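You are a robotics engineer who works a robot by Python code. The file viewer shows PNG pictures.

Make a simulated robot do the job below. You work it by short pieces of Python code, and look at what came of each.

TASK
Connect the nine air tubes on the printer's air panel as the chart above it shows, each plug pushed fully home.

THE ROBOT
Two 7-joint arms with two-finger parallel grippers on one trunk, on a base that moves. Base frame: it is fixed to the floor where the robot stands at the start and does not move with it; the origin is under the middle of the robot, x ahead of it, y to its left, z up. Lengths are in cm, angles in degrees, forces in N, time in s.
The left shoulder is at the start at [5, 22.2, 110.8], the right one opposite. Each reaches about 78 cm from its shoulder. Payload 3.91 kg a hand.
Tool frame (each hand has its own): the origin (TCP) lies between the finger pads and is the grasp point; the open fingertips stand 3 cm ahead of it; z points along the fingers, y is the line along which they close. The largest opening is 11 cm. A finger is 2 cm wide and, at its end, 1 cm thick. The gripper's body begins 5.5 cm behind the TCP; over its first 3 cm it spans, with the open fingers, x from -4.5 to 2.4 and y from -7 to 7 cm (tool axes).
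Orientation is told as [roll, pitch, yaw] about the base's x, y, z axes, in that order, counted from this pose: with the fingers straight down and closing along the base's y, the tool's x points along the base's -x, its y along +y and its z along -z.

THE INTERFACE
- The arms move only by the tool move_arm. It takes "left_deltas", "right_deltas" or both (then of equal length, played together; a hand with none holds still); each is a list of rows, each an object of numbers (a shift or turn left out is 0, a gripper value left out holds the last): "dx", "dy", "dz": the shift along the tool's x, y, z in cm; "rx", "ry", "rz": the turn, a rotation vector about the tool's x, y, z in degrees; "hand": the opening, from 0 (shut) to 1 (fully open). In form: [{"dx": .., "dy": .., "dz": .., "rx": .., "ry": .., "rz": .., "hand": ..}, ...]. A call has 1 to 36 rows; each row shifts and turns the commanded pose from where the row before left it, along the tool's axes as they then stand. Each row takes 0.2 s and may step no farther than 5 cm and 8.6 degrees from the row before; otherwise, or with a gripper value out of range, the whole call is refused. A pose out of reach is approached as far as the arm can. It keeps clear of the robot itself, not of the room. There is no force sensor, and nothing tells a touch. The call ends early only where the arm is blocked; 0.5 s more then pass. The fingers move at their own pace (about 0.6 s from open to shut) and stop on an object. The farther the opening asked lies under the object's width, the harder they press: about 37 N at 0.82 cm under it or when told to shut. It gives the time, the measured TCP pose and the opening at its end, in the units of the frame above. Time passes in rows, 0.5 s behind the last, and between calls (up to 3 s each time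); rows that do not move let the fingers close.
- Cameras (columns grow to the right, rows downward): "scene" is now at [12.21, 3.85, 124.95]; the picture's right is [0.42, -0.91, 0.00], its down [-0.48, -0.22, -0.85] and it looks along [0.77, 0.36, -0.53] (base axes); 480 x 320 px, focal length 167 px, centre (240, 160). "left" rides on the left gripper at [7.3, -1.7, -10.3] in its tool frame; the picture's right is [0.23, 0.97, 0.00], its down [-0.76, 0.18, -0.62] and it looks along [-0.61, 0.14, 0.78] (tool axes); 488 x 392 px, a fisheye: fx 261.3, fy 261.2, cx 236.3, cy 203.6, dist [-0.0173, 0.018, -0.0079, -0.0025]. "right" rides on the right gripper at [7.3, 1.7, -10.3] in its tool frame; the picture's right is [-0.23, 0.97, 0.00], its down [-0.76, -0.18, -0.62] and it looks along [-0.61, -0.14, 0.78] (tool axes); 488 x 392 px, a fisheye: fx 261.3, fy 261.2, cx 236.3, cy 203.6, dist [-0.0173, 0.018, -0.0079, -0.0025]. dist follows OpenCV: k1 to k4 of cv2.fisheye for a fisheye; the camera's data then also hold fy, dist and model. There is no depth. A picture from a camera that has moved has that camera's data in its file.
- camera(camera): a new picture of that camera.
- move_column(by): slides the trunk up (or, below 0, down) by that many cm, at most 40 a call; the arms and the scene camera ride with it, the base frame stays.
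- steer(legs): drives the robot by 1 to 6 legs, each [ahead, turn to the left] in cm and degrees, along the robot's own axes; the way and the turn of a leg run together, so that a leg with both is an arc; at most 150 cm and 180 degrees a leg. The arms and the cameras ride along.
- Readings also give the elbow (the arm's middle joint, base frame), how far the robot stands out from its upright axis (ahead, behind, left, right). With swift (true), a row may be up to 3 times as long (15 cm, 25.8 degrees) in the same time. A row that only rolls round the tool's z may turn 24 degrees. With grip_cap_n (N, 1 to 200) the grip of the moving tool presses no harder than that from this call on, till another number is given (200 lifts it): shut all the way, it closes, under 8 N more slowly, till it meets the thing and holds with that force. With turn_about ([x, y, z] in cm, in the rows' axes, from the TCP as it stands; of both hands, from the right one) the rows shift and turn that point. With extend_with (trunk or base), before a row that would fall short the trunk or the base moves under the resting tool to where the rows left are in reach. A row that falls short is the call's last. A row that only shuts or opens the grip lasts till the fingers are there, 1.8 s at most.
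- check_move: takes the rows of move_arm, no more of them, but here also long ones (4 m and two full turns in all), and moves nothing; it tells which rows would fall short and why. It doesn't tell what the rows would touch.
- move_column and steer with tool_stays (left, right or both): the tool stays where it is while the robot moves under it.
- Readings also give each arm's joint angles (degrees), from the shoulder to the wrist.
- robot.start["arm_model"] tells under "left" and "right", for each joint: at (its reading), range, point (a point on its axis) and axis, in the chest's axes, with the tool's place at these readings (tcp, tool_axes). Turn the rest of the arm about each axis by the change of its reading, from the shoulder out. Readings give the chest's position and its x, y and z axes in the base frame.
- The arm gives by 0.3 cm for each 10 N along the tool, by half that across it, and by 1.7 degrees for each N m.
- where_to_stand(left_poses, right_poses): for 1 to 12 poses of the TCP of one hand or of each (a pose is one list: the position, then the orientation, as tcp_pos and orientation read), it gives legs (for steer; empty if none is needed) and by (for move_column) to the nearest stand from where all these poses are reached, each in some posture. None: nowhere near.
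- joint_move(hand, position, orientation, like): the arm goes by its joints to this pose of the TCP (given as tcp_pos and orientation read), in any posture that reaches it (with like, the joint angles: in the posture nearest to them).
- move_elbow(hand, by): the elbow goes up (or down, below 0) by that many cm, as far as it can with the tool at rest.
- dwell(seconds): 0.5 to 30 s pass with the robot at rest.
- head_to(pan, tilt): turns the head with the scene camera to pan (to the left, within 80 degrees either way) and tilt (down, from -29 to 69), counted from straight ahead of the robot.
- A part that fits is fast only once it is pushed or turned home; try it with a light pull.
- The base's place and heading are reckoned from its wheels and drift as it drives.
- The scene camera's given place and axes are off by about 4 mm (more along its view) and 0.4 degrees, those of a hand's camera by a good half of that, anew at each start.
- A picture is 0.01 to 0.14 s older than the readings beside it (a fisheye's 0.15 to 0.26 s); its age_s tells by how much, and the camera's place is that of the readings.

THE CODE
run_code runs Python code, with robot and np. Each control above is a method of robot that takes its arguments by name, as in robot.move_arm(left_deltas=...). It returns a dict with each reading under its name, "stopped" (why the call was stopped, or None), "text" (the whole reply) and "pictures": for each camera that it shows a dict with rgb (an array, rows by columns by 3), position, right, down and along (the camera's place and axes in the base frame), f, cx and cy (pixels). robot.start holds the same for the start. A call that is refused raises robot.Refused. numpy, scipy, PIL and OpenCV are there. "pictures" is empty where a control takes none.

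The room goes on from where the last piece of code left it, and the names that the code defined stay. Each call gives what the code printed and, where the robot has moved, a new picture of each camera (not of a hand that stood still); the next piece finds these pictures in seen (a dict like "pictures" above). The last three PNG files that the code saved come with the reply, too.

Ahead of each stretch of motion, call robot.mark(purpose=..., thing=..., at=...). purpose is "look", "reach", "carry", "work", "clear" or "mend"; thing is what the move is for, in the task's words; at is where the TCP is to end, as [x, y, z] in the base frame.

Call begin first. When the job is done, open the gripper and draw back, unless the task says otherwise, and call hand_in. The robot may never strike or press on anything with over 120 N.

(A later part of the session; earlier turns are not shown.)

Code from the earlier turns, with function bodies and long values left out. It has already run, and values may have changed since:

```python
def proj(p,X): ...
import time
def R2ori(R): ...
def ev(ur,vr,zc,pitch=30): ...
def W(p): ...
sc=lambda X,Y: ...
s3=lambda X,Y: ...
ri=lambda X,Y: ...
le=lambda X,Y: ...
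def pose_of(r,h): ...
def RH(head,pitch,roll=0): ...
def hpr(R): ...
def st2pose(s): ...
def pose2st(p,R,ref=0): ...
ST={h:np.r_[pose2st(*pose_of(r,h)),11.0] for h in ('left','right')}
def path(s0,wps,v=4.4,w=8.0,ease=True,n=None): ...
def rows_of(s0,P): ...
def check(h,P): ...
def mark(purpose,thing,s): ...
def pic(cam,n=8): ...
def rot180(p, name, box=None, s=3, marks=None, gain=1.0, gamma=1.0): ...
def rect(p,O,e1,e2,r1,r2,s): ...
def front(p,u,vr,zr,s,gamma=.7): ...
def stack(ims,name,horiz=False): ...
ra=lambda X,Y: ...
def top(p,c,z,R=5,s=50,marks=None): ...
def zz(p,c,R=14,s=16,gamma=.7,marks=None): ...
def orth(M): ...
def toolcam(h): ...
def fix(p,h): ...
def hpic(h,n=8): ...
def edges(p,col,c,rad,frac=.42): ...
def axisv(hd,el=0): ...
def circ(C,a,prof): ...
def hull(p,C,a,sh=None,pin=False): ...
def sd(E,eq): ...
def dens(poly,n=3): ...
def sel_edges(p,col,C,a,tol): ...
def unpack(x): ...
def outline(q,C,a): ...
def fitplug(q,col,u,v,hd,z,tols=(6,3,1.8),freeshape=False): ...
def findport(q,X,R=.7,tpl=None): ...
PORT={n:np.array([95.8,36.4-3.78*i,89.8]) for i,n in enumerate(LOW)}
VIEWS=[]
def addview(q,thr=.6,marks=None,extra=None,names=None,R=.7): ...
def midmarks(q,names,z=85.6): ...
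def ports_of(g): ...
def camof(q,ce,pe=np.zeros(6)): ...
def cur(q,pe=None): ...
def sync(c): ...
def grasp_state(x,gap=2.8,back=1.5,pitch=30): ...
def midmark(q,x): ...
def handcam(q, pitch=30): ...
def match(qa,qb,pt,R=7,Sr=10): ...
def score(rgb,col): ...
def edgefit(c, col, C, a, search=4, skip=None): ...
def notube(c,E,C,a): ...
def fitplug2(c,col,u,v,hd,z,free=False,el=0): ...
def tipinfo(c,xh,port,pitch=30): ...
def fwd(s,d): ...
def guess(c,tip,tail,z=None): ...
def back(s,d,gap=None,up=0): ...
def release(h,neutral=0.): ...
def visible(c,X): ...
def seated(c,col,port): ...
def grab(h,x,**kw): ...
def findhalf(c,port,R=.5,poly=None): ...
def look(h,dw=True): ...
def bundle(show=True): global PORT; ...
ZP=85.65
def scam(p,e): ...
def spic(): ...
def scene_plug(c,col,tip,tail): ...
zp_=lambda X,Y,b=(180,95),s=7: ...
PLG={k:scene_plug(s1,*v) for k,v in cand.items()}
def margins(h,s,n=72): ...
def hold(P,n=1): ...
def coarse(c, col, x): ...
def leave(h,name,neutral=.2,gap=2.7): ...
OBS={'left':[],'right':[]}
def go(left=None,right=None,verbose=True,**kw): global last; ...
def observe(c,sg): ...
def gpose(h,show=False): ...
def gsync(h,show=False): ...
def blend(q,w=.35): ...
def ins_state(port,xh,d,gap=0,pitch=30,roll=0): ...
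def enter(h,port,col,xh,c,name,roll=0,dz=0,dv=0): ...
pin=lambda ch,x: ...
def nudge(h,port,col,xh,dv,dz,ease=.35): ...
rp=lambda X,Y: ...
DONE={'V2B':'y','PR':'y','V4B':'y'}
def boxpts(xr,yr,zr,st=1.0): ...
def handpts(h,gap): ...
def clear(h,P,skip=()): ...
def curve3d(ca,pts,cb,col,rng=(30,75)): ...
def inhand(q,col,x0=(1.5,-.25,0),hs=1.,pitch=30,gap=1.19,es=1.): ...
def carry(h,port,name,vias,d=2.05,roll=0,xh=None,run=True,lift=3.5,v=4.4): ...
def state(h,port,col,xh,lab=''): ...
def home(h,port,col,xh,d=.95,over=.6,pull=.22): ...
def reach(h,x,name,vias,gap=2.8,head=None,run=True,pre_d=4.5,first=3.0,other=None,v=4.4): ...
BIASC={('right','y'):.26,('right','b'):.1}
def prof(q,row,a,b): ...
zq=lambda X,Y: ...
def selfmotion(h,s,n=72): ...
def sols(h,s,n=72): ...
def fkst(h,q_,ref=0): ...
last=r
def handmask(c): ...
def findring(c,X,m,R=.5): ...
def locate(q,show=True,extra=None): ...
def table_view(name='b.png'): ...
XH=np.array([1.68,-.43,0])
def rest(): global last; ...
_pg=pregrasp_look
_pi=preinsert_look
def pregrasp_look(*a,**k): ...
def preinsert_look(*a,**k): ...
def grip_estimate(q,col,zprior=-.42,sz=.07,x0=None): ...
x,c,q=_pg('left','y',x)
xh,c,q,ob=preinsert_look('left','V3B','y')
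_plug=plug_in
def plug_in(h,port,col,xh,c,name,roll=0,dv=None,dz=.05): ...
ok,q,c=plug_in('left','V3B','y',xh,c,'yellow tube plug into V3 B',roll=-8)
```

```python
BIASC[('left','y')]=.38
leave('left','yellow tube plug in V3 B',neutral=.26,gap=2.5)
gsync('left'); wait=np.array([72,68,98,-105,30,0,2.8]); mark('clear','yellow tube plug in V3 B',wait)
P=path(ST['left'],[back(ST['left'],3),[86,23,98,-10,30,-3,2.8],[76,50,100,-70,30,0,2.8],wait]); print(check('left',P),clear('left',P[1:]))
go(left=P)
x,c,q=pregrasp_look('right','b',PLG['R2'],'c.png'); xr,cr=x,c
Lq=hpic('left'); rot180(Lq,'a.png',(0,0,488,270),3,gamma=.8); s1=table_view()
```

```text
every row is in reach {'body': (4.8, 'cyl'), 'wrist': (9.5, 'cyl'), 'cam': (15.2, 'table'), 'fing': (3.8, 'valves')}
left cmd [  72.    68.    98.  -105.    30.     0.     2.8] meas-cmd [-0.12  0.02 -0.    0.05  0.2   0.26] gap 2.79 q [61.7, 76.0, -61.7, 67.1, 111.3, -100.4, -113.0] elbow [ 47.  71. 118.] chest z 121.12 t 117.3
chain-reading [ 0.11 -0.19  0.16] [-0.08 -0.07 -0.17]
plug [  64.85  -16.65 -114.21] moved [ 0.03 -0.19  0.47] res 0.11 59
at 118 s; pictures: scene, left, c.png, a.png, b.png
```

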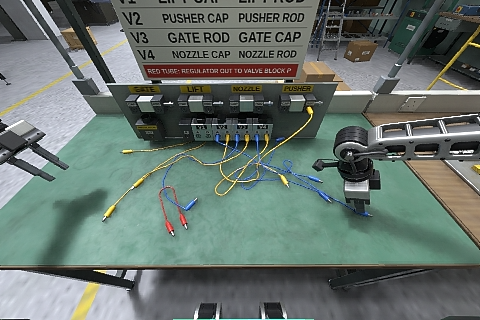

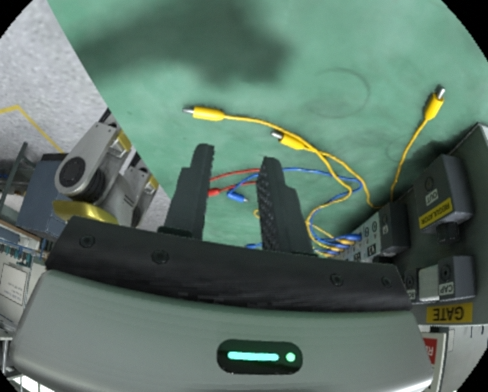

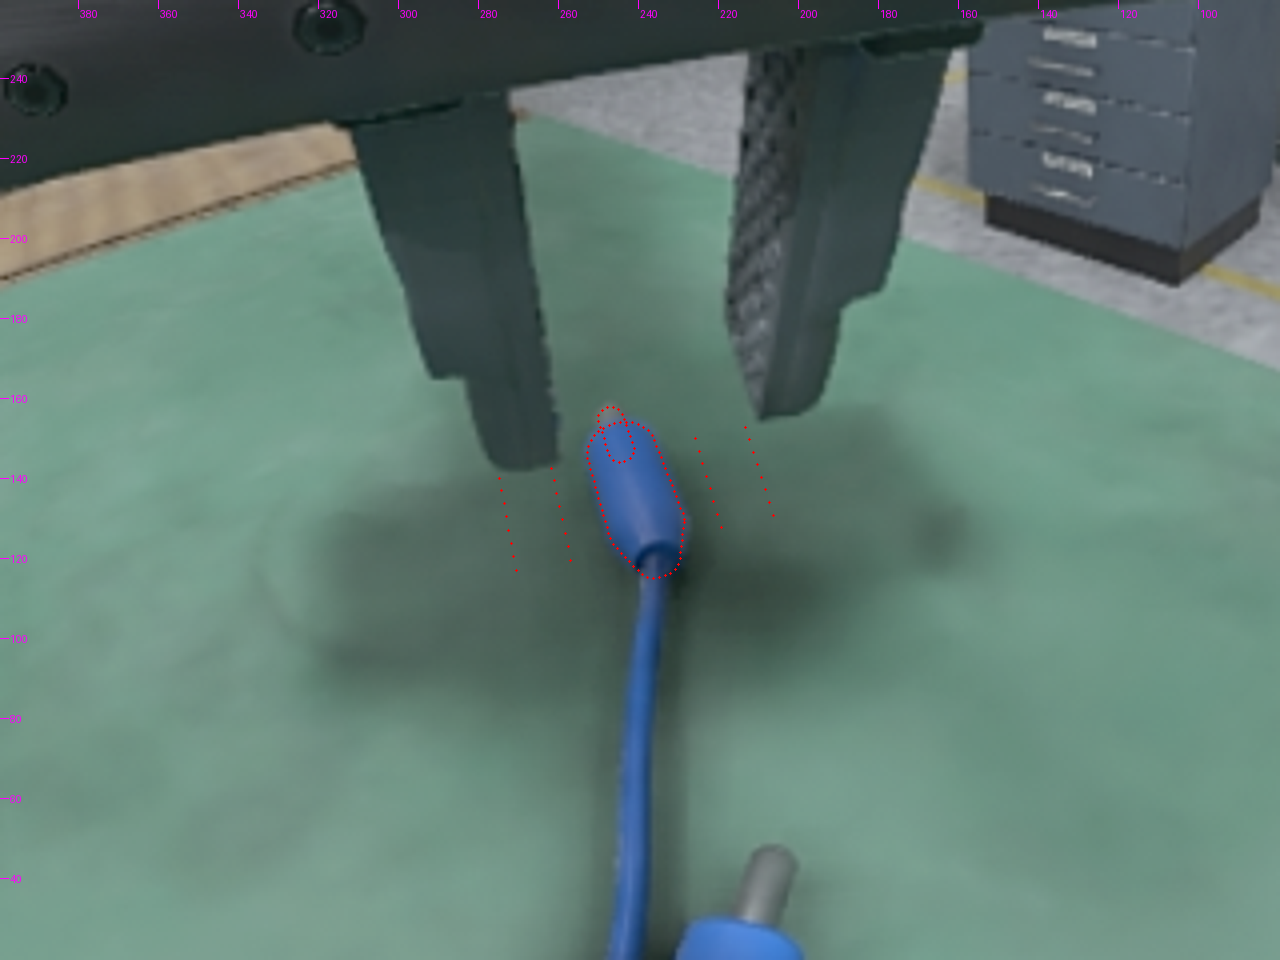

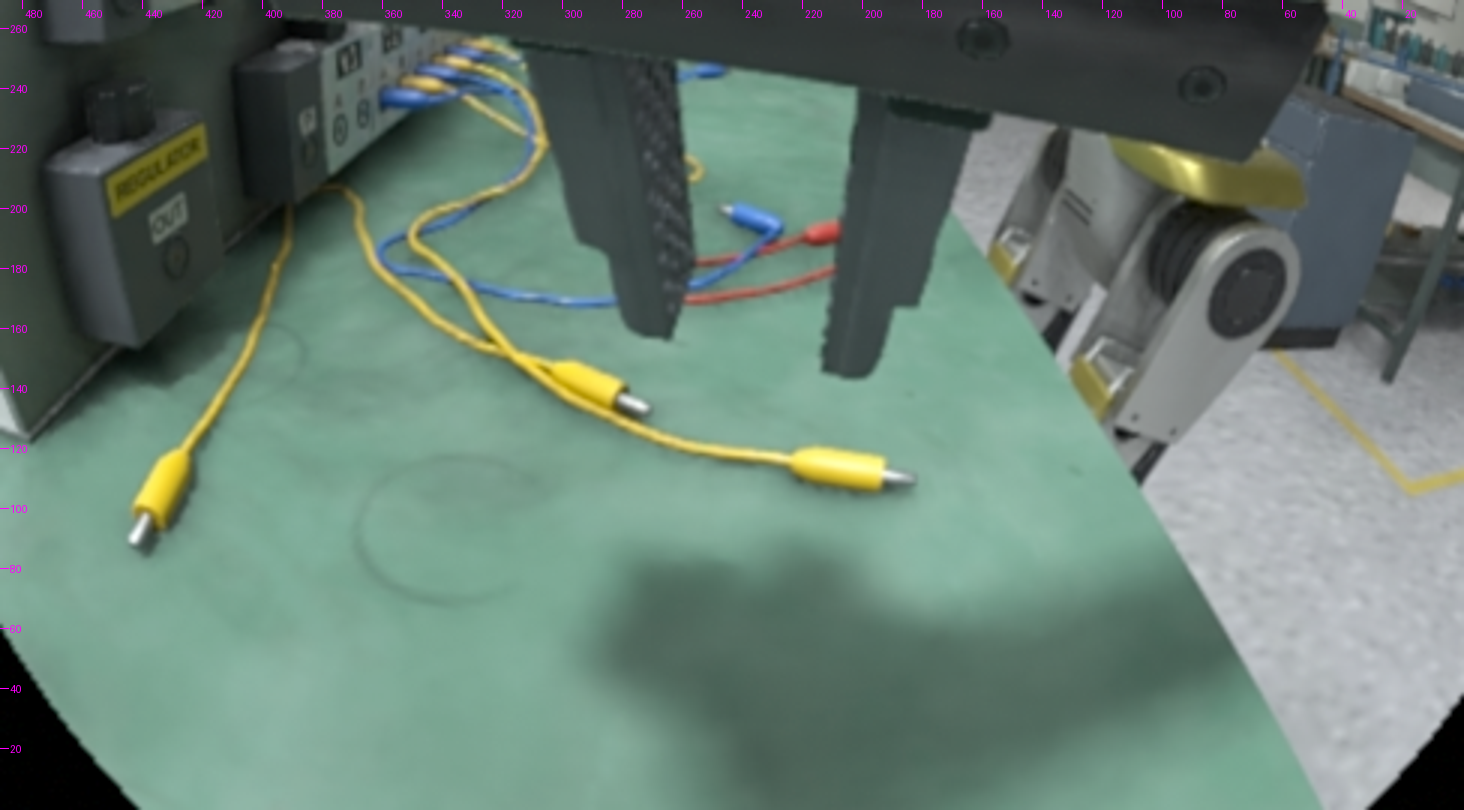

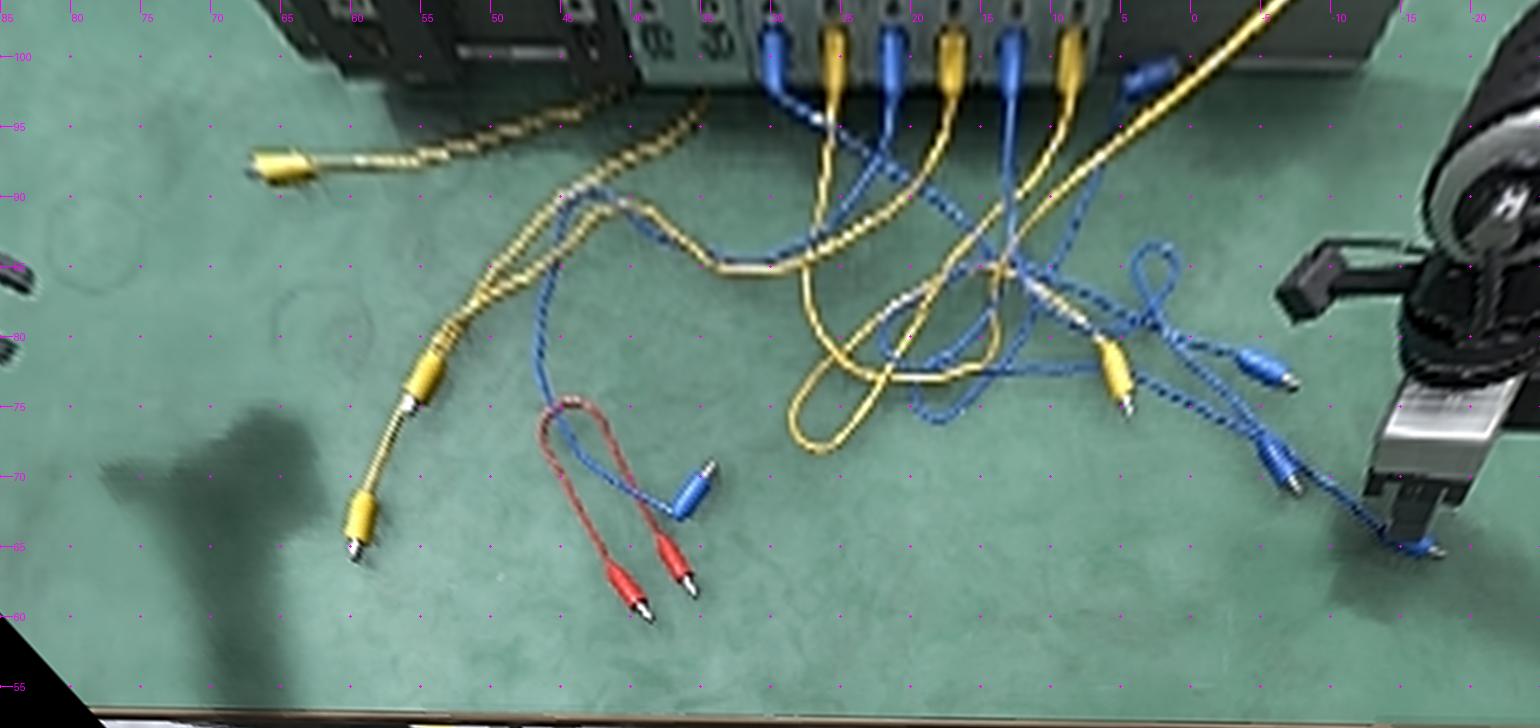

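```python
sync(cr); mark('reach','blue tube plug for NOZZLE CAP',grasp_state(xr)); grab('right',xr)
P=carry('right','NC','blue tube plug to NOZZLE CAP',[[66,-6,99,-85],[74,14,104,-25]])
xh,c,q,ob=preinsert_look('right','NC','b')
```

```text
right cmd [  65.47  -15.28   85.89 -114.21   30.      0.      0.  ] meas-cmd [ 0.19  0.11  0.2  -0.29 -0.2   0.  ] gap 1.2 q [91.0, 56.6, -124.2, 112.3, -106.6, 88.8, -5.6] elbow [ 56. -26. 120.] chest z 120.48 t 119.8
20 every row is in reach {'body': (6.5, 'cyl'), 'wrist': (11.6, 'plate'), 'cam': (8.3, 'table'), 'fing': (2.5, 'cyl')}
right cmd [ 91.95  21.98 102.03  -0.23  30.     0.     0.  ] meas-cmd [-0.03  0.04  0.12  0.13  0.   -0.17] gap 1.19 q [99.6, 6.1, -104.5, 73.7, -106.0, 69.1, -107.0] elbow [ 67.  -3. 125.] chest z 120.7 t 124.3
free fit [ 1.12 -0.22  2.87] res 0.17 37 -> used [ 1.34 -0.33  1.  ]
pose corr [-0.05  0.02 -0.03 -0.04 -0.07  0.09] {'V1A': (0.93, 1.0, [0.1, -0.0]), 'V1B': (0.93, 1.0, [0.0, 0.1]), 'V2A': (0.96, 0.29, [0.1, 0.1]), 'V2B': (0.94, 0.24, [-0.1, 0.2]), 'V3A': (0.95, 0.21, [0.2, 0.1]), 'V3B': (0.92, 0.22, [-0.0, 0.4]), 'V4A': (0.96, 0.25, [-0.1, 0.2]), 'V4B': (0.95, 0.21, [-0.0, 0.1]), 'P': (0.59, 1.0, [-0.3, -0.7]), 'LC': (0.57, 1.0, [0.1, -0.3]), 'LR': (0.59, 1.0, [-0.2, -0.1]), 'NR': (0.67, 1.0, [-0.1, 0.0]), 'PC': (0.63, 1.0, [-0.1, -0.2]), 'PR': (0.79, 0.17, [-0.3, -0.4])}
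{'shoulder': array([-2.46, -0.03,  0.19]), 'tip': array([-1.16, -0.03,  0.21]), 'head': 0.1, 'el': 1.0}
at 125 s; pictures: scene, right, a.png
```

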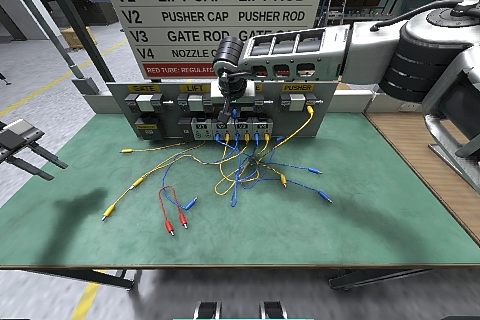

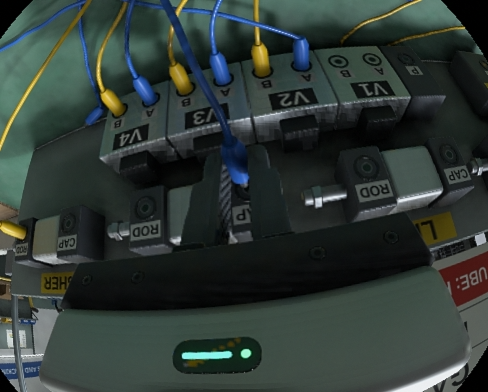

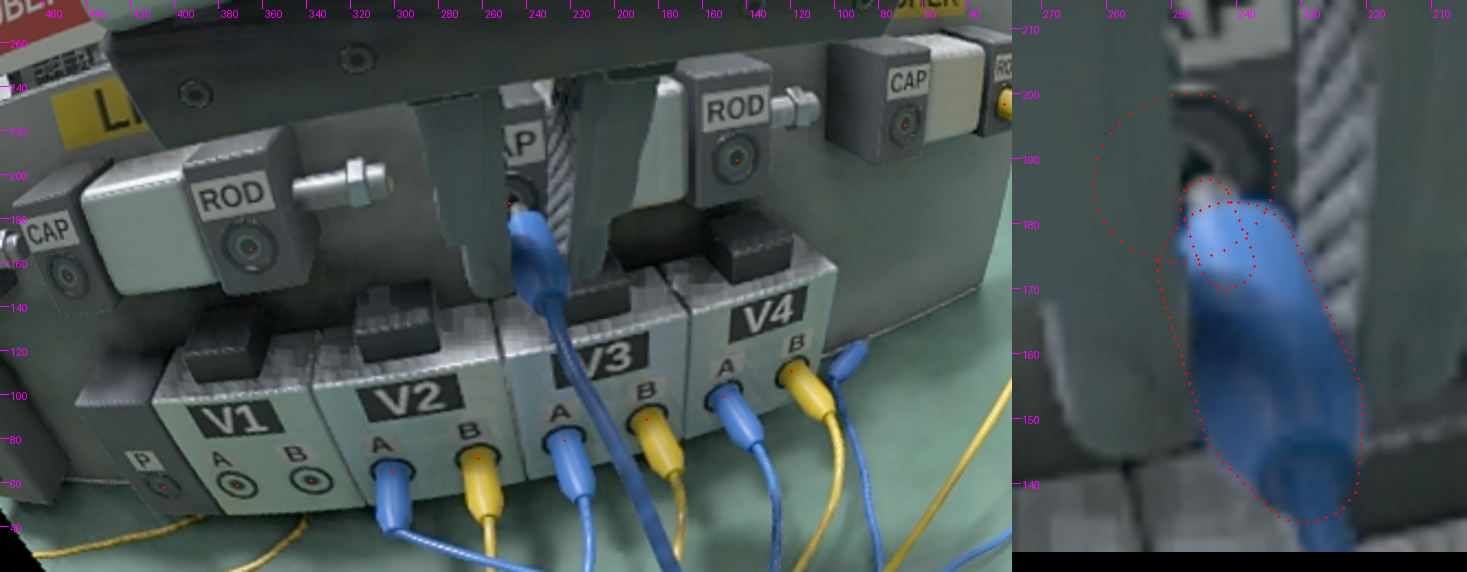

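```python
VIEWS.append(dict(q=q,ports=ob,marks={},stale=False))
xh=np.array([1.32,-.32,2.0])
ok,q,c=plug_in('right','NC','b',xh,c,'blue tube plug into NOZZLE CAP')
s1=table_view()
```

```text
aligned {'shoulder': array([-1.77,  0.02, -0.09]), 'tip': array([-0.47,  0.02, -0.09]), 'head': 0.1, 'el': -0.0} in hand [ 1.28 -0.32  2.63] ports ['V1A', 'V1B', 'V2A', 'V2B', 'V3A', 'V3B', 'V4A', 'V4B', 'P', 'LC', 'LR', 'NR', 'PC', 'PR'] meas-cmd [ 0.07 -0.04 -0.2   0.01 -0.2   0.53]
entered {'shoulder': array([-0.86,  0.07,  0.13]), 'tip': array([0.44, 0.07, 0.13]), 'head': 0.1, 'el': -0.1} in hand [ 1.24 -0.32  2.44] ports ['V1A', 'V1B', 'V2A', 'V2B', 'V3A', 'V3B', 'V4A', 'V4B', 'P', 'LC', 'LR', 'NR', 'PC', 'PR'] meas-cmd [ 0.02 -0.05  0.11 -0.12 -0.1  -0.09]
after pull {'shoulder': array([-0.07,  0.06,  0.14]), 'tip': array([1.23, 0.06, 0.15]), 'head': 0.1, 'el': 0.5} in hand [ 1.27 -0.32  2.33] ports ['V1A', 'V1B', 'V2A', 'V2B', 'V3A', 'V3B', 'V4A', 'V4B', 'P', 'LC', 'LR', 'NR', 'PC', 'PR'] meas-cmd [ 0.29  0.18  0.03 -0.02  0.4  -0.09]
OK
at 129 s; pictures: scene, right, a.png, b.png
```

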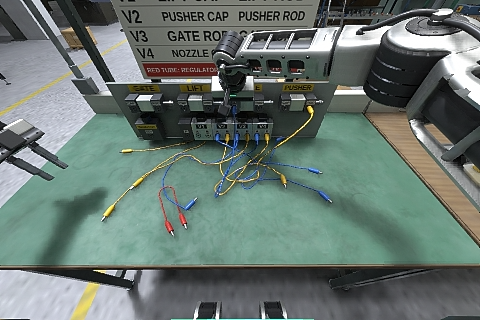

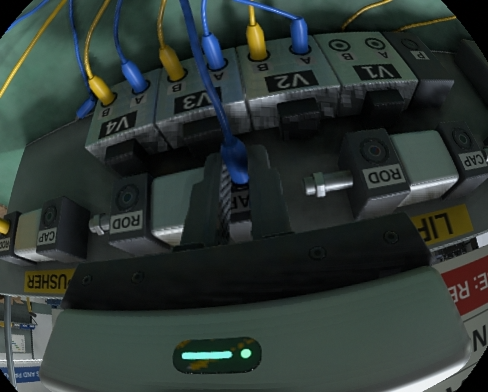

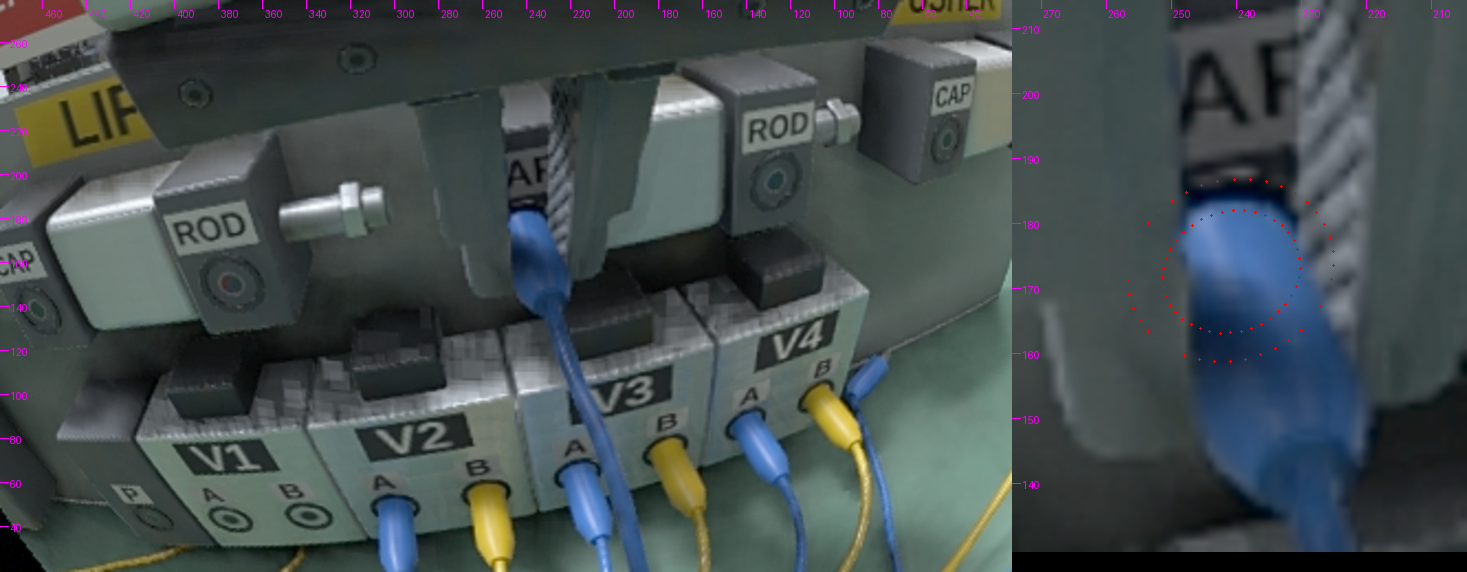

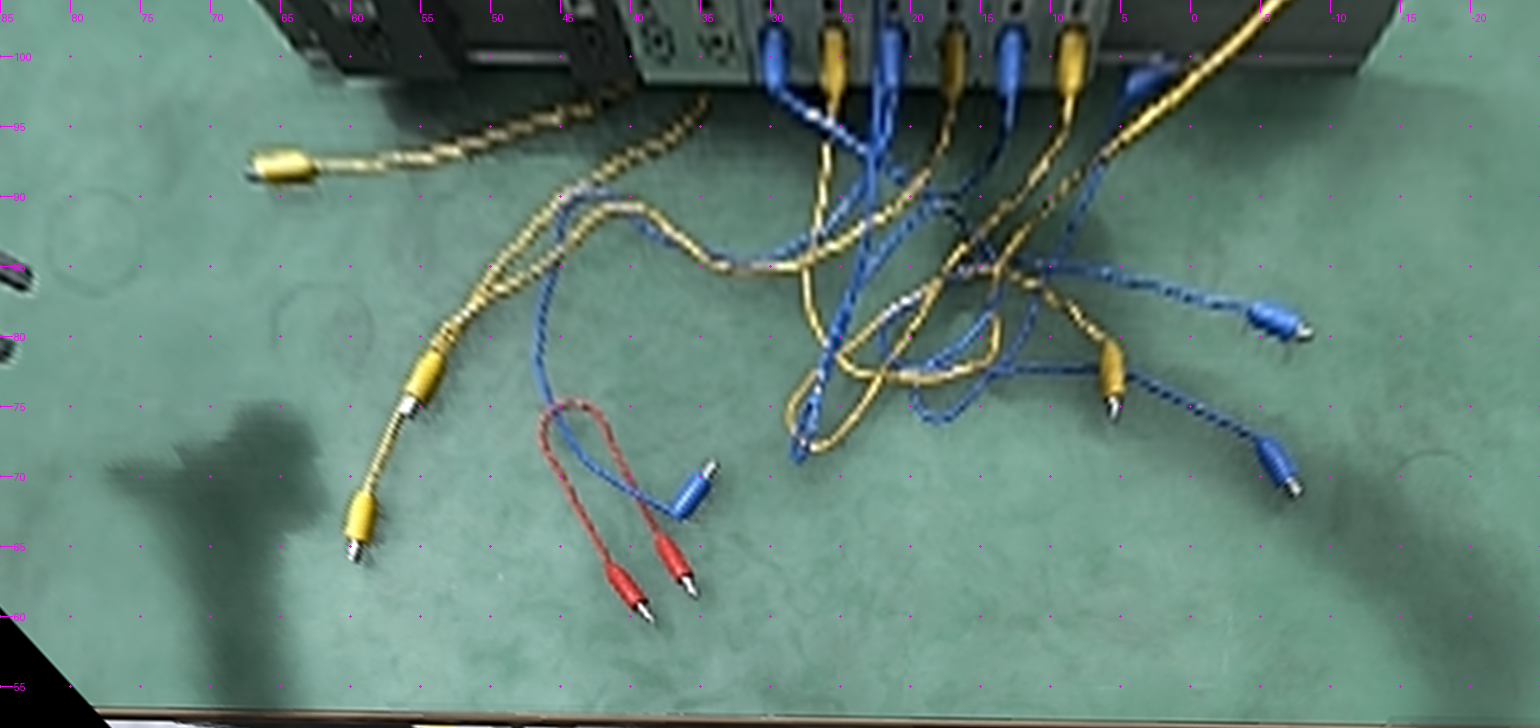

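```python
BIASC[('right','b')]=.16
def tv(X,Y): return np.array([104-Y/14,85-X/14,85.3])
def tvplug(c,col,tip,tail): return scene_plug(c,col,proj(c,tv(*tip)),proj(c,tv(*tail)))
x=tvplug(s1,'b',(1300,497),(1262,440)); print(x)
leave('right','blue tube plug in NOZZLE CAP',neutral=.2)
P=reach('right',x,'blue tube plug for V1 A',[[84,15,106,-20],[73,0,100,-105]])
x,c,q=pregrasp_look('right','b',x)
```

```text
[  69.68832049   -6.81885805 -145.33247991]
22 every row is in reach {'body': (8.2, 'PR'), 'wrist': (7.9, 'PR'), 'cam': (6.1, 'PR'), 'fing': (3.3, 'NC')}
right cmd [  72.77   -4.69   89.79 -145.33   30.      0.      2.8 ] meas-cmd [-0.2   0.01  0.   -0.17 -0.1   0.17] gap 2.73 q [92.7, 34.9, -118.0, 87.0, -78.3, 92.7, 14.2] elbow [ 63. -17. 121.] chest z 120.62 t 134.3
chain-reading [ 0.16 -0.04  0.07] [ 0.05  0.19 -0.13]
plug [  69.77   -6.64 -145.89] moved [ 0.08  0.18 -0.55] res 0.06 60
at 135 s; pictures: scene, right, a.png
```

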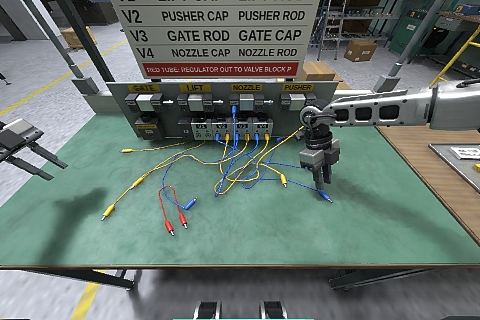

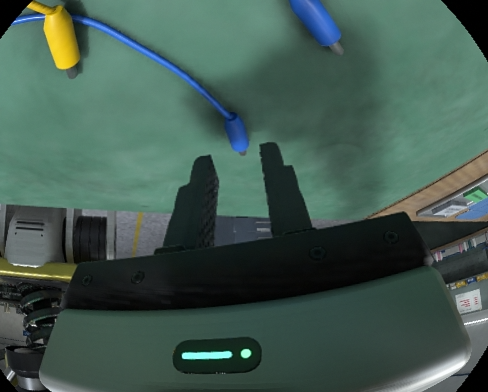

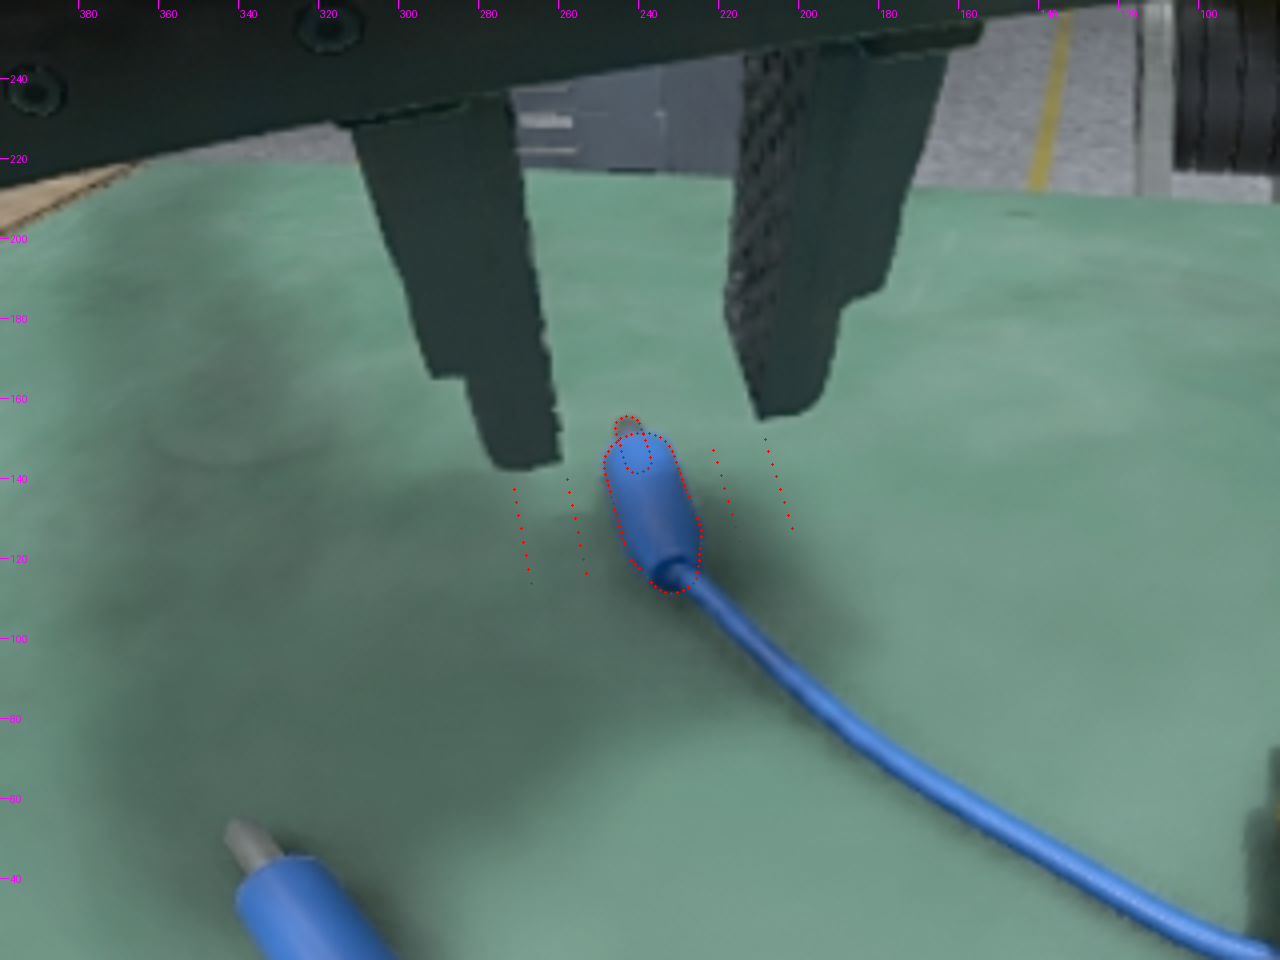

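```python
PLG['B1']=x[:3]
g=guess(c,(73,76),(53,10)); xn,e,k=fitplug2(c,'y',*g,ZP); print(np.round(g,1),xn[:3].round(2),e,k)
rot180(q,'a.png',(0,0,200,120),6,gamma=.8,marks=outline(c,[xn[0],xn[1],ZP],axisv(xn[2])))
for hd in (xn[2],-165):
    g=grasp_state(xn); g[3]=hd; print(hd,clear('right',[g,back(g,4.5)]),margins('right',g))
s1=table_view()
```

```text
[  75.3    5.5 -166.4] [  75.31    5.55 -167.44] 0.2414336658137799 96
-167.4360180613697 {'body': (6.1, 'PR'), 'wrist': (1.9, 'cyl'), 'cam': (0.5, 'cyl'), 'fing': (10.4, 'V4B')} (26, array([  87.,   14., -121.,   60.,  -61.,   88.,   26.]))
-165 {'body': (6.4, 'cyl'), 'wrist': (2.1, 'cyl'), 'cam': (0.5, 'cyl'), 'fing': (10.4, 'V4B')} (26, array([  87.,   14., -121.,   60.,  -62.,   88.,   24.]))
at 135 s; pictures: a.png, b.png
```

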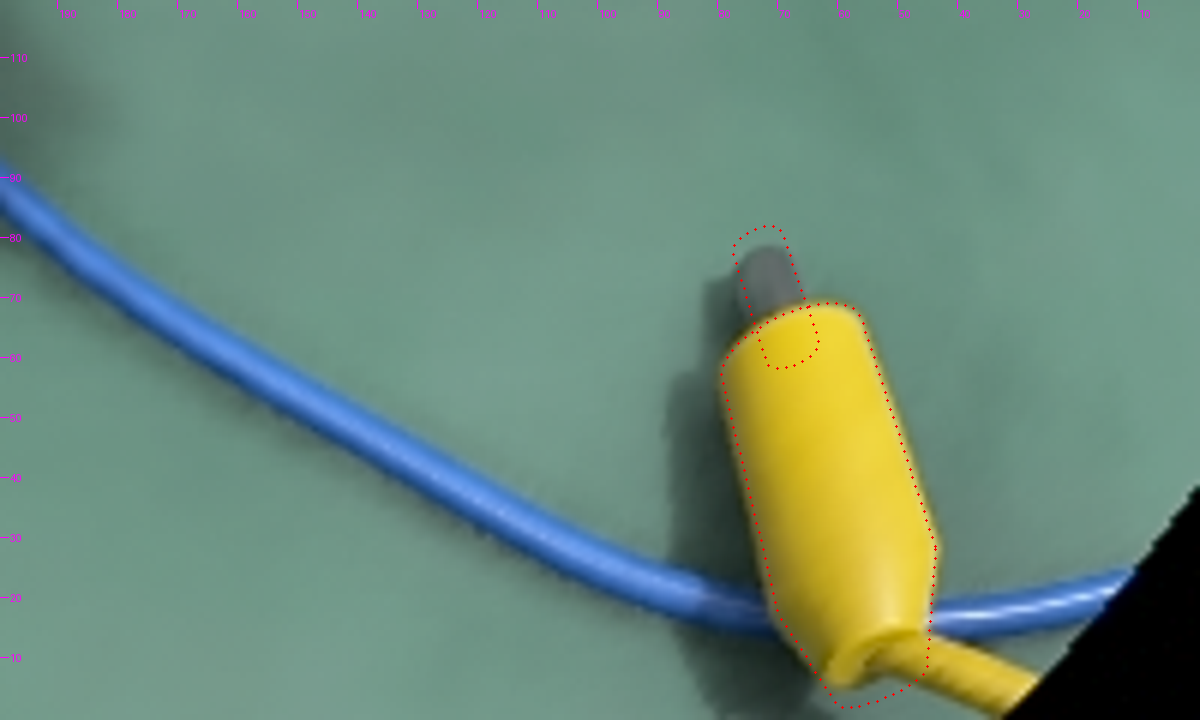

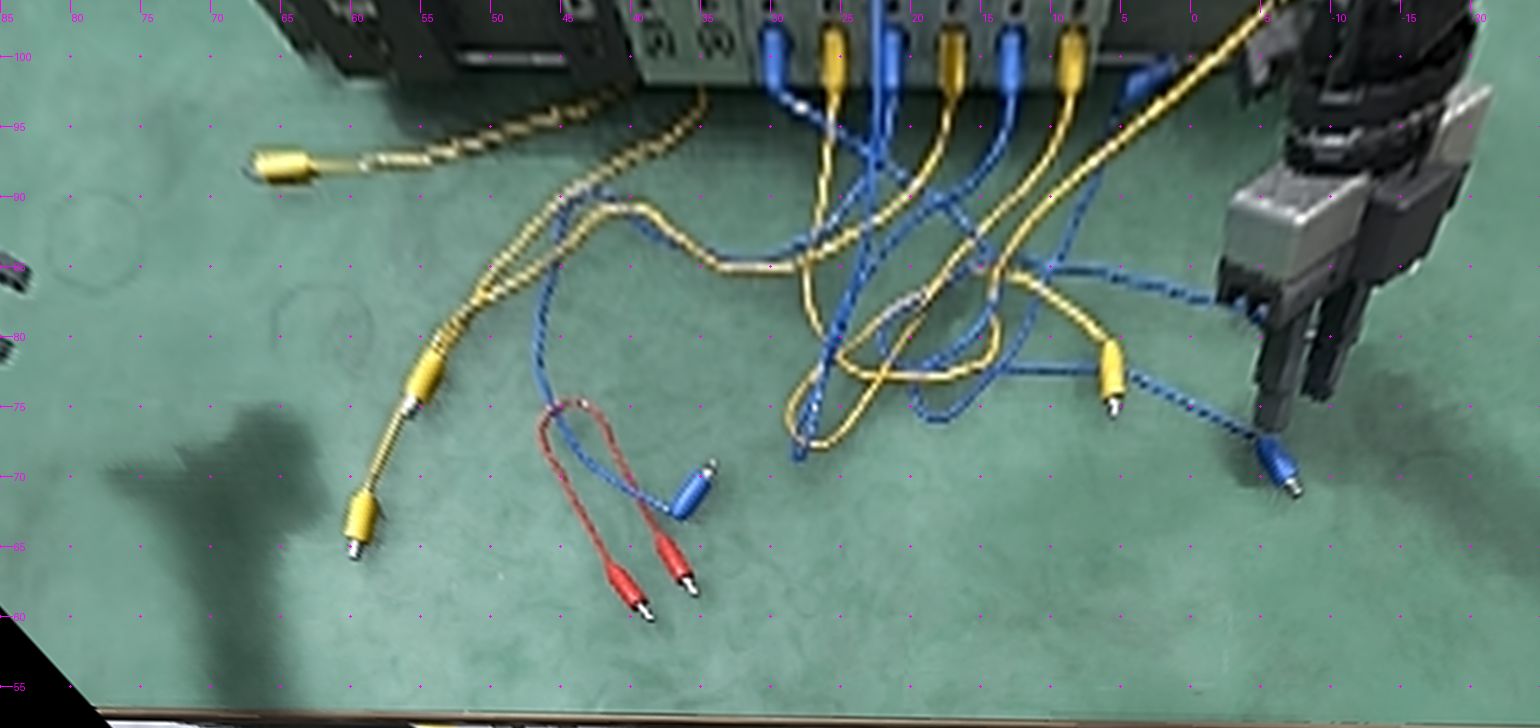

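```python
sync(c); grab('right',x)
P=carry('right','V1A','blue tube plug to V1 A',[[65,-2,87.5,-130],[62,8,90,-95],[64,20,98,-50,30,8],[76,33,100,-10,30,22]],roll=28,lift=0)
xh,c,q,ob=preinsert_look('right','V1A','b')
s1=table_view()
```

```text
right cmd [  71.01   -5.8    85.89 -145.89   30.      0.      0.  ] meas-cmd [ 0.11  0.28  0.17 -0.26  0.    0.09] gap 1.19 q [88.7, 36.2, -119.5, 87.7, -81.2, 88.5, 15.2] elbow [ 63. -18. 119.] chest z 120.62 t 136.2
25 every row is in reach {'body': (3.6, 'cyl'), 'wrist': (6.1, 'NC'), 'cam': (6.4, 'table'), 'fing': (2.5, 'valves')}
right cmd [92.02 36.17 90.25 -0.23 30.   28.    0.  ] meas-cmd [ 0.35  0.02 -0.05  0.14  0.29  0.16] gap 1.22 q [82.7, -8.8, -111.2, 52.6, -109.3, 34.3, -94.0] elbow [ 67.   5. 116.] chest z 120.62 t 141.6
free fit [ 1.66 -0.3   2.31] res 0.29 16 -> used [ 1.85 -0.4   1.  ]
pose corr [-0.17 -0.25  0.02 -0.01 -0.02  0.02] {'V1A': (0.93, 0.18, [0.2, -0.4]), 'P': (0.52, 1.0, [-0.3, 0.4]), 'REG': (0.65, 1.0, [-0.2, -0.2]), 'GR': (0.57, 1.0, [0.3, 0.2])}
{'shoulder': array([-1.61, -0.13, -0.06]), 'tip': array([-0.31, -0.13, -0.04]), 'head': -0.4, 'el': 1.1}
at 142 s; pictures: scene, right, a.png, b.png
```

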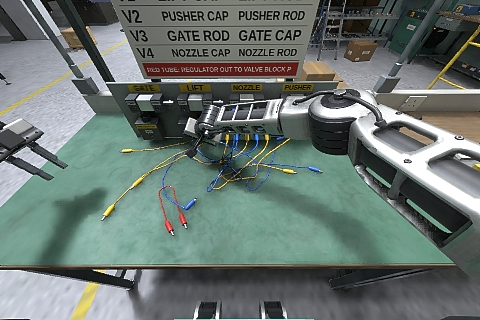

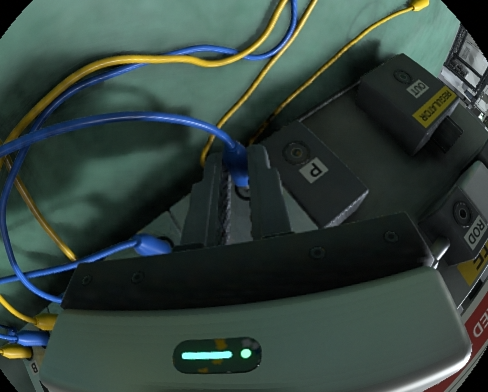

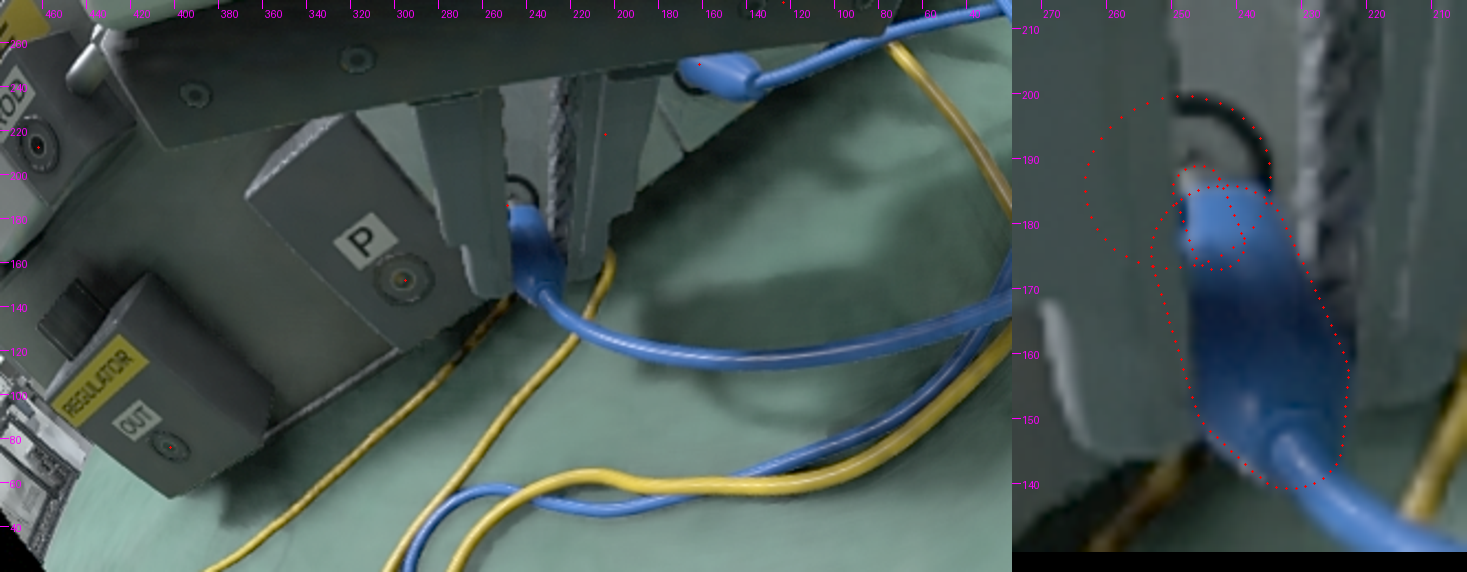

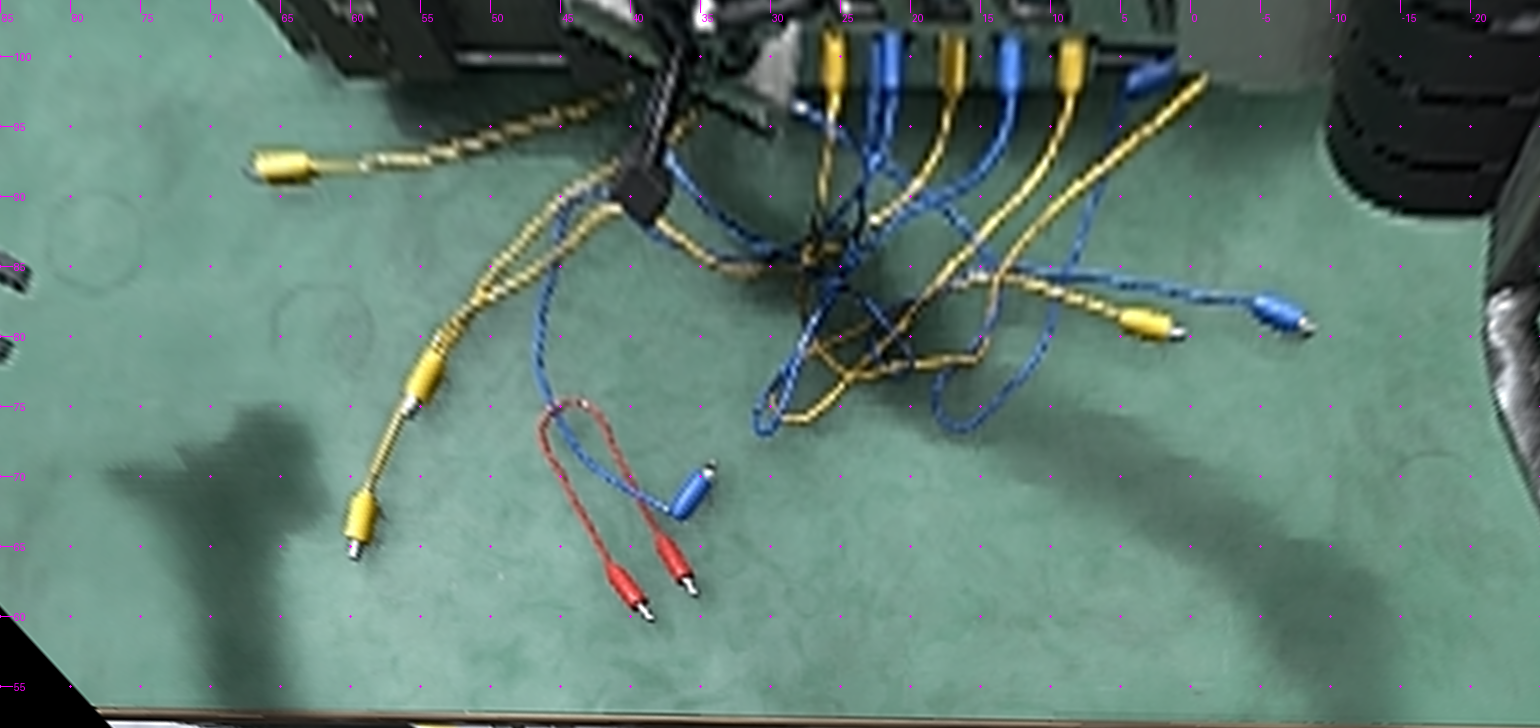

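```python
VIEWS.append(dict(q=q,ports=ob,marks={},stale=False)); t_=time.time(); bundle(); print(time.time()-t_)
c,ob=locate(q); xh=np.array([1.83,-.39,1.2]); print(tipinfo(c,xh,'V1A'))
m=handmask(c); print({n:(np.round(o[0]-PORT[n],2).tolist(),round(o[2],2),round(o[3],2)) for n in PORT for o in [findring(c,PORT[n],m,.3)] if o})
```

```text
g [95.74 23.09 89.86 -0.3   3.8  17.58 -0.03 -0.   31.71 -0.   -0.01  0.   11.75 32.96  8.22 17.03] 
 +- [0.08 0.05 0.07 0.11 0.01 0.05 0.02 0.05 0.18 0.05 0.14 0.04 0.03 0.08 0.03 0.04]
L [ 0.24 -0.   -0.05 -0.02 -0.21 -0.  ] R [ 0.15 -0.08 -0.07  0.01 -0.13 -0.13] finger,zp [ 0.95  2.99 85.62] 0.1 rms 0.5 max 2.6
{'V1A': [-0.1, -0.3], 'P': [-0.1, 0.2], 'REG': [-0.1, -0.1], 'GR': [0.2, 0.1]}
1.4837539196014404
pose corr [-0.11 -0.18  0.02  0.01 -0.01  0.  ] {'V1A': (0.93, 0.18, [-0.1, -0.3]), 'P': (0.52, 1.0, [-0.1, 0.2]), 'REG': (0.66, 1.0, [-0.1, -0.1]), 'GR': (0.57, 1.0, [0.2, 0.1])}
{'shoulder': array([-1.63, -0.11, -0.06]), 'tip': array([-0.34, -0.12, -0.03]), 'head': -0.5, 'el': 1.3}
{'V1A': ([0.0, -0.01, 0.02], 0.94, 0.18), 'P': ([0.0, 0.02, -0.01], 0.52, 1.0), 'REG': ([0.0, -0.0, 0.01], 0.66, 1.0), 'GR': ([0.0, -0.01, -0.01], 0.57, 1.0)}
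at 142 s; pictures: none, as the robot has not moved
```

```python
ok,q,c=plug_in('right','V1A','b',xh,c,'blue tube plug into V1 A',roll=28,dv=0.005,dz=.06)
```

```text
aligned {'shoulder': array([-1.83,  0.05,  0.03]), 'tip': array([-0.53,  0.05,  0.03]), 'head': 0.1, 'el': -0.3} in hand [ 1.92 -0.39  3.66] ports ['V1A', 'P', 'REG', 'GR'] meas-cmd [ 0.08  0.08 -0.16 -0.19 -0.4   0.14]
entered {'shoulder': array([-1.11,  0.02,  0.05]), 'tip': array([0.19, 0.02, 0.05]), 'head': -0.2, 'el': -0.1} in hand [ 1.92 -0.39  3.63] ports ['V1A', 'P', 'REG', 'GR'] meas-cmd [-0.36  0.16  0.   -0.5  -0.14 -0.2 ]
NOT DONE
at 144 s; pictures: scene, right, a.png
```

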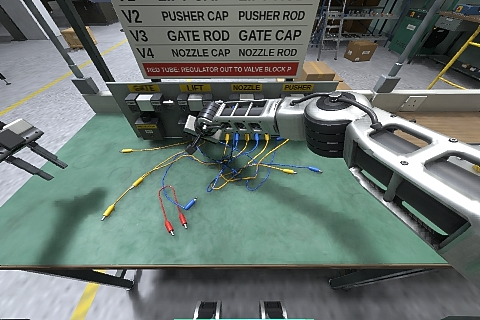

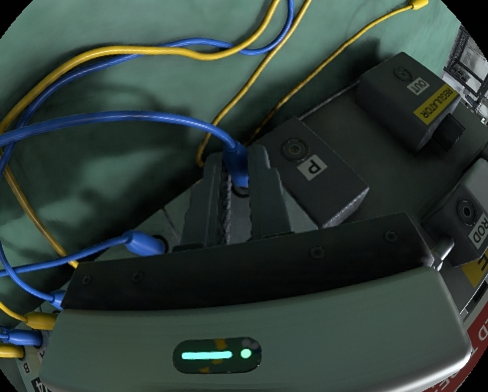

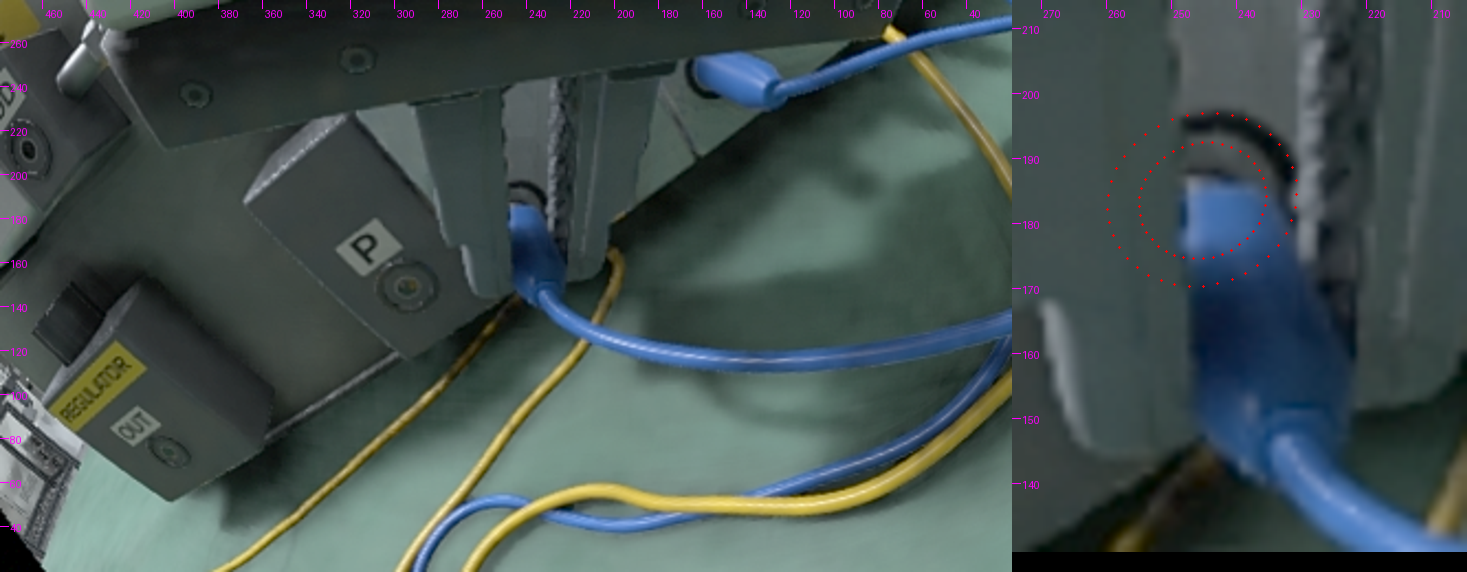

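```python
def probe_home(h,port,col,xh,t):
    s=fwd(ST[h],.3); go(**{h:[s,s]},verbose=False); t0=t['shoulder'][0]
    q,c,t=state(h,port,col,xh,'probe')
    if t['shoulder'][0]<t0+.15: print('BLOCKED'); return False,q,c
    q,c,t=home(h,port,col,xh,d=.4); ok=abs(t['shoulder'][0])<.2
    if ok: DONE[port]=col
    return ok,q,c
def _plug(h,port,col,xh,c,name,roll=0,dv=None,dz=.05):
    sync(c); mark('work',name,ins_state(port,xh,0,roll=roll))
    d0=-tipinfo(c,xh,port)['shoulder'][0]; off=np.array([0,dv,dz,0,0,0,0]); D=.7
    go(**{h:[ins_state(port,xh,d,roll=roll)+off for d in [min(1.7,d0),1.35,1.0,D,D]]},verbose=False)
    q,c,t=state(h,port,col,xh,'entered'); d=-t['shoulder'][0]; ok=False
    if d<1.05:
        q,c,t=home(h,port,col,xh,d=D); ok=abs(t['shoulder'][0])<.2
        if ok: DONE[port]=col
    elif d<1.24: ok,q,c=probe_home(h,port,col,xh,t)
    print('OK' if ok else 'NOT DONE'); showplug(h,port,q,c); return ok,q,c
def showplug(h,port,q,c):
    bx=(205,130,275,215) if h=='right' else (198,130,268,215)
    stack([rot180(q,None,(20,20,480,280),2.2,gamma=.65),rot180(q,None,bx,6.5,gamma=.6,marks=proj(c,circ(PORT[port],axisv(0),[(0,.67),(0,1)])))],'a.png',True)
ok,q,c=probe_home('right','V1A','b',xh,tipinfo(c,xh,'V1A')); print(ok); showplug('right','V1A',q,c)
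s1=table_view()
```

```text
probe {'shoulder': array([-0.96,  0.05,  0.02]), 'tip': array([0.34, 0.04, 0.02]), 'head': -0.3, 'el': -0.3} in hand [ 1.91 -0.39  3.34] ports ['V1A', 'V2A', 'P', 'REG', 'GR'] meas-cmd [-0.3   0.18 -0.03 -0.4  -0.36 -0.15]
after pull {'shoulder': array([-0.03,  0.04,  0.03]), 'tip': array([1.27, 0.03, 0.03]), 'head': -0.3, 'el': 0.4} in hand [ 1.91 -0.39  2.3 ] ports ['V1B', 'V2A', 'V3B', 'V4A', 'P', 'REG', 'GR'] meas-cmd [ 0.27  0.15 -0.02 -0.07  0.62 -0.  ]
True
at 146 s; pictures: scene, right, a.png, b.png
```

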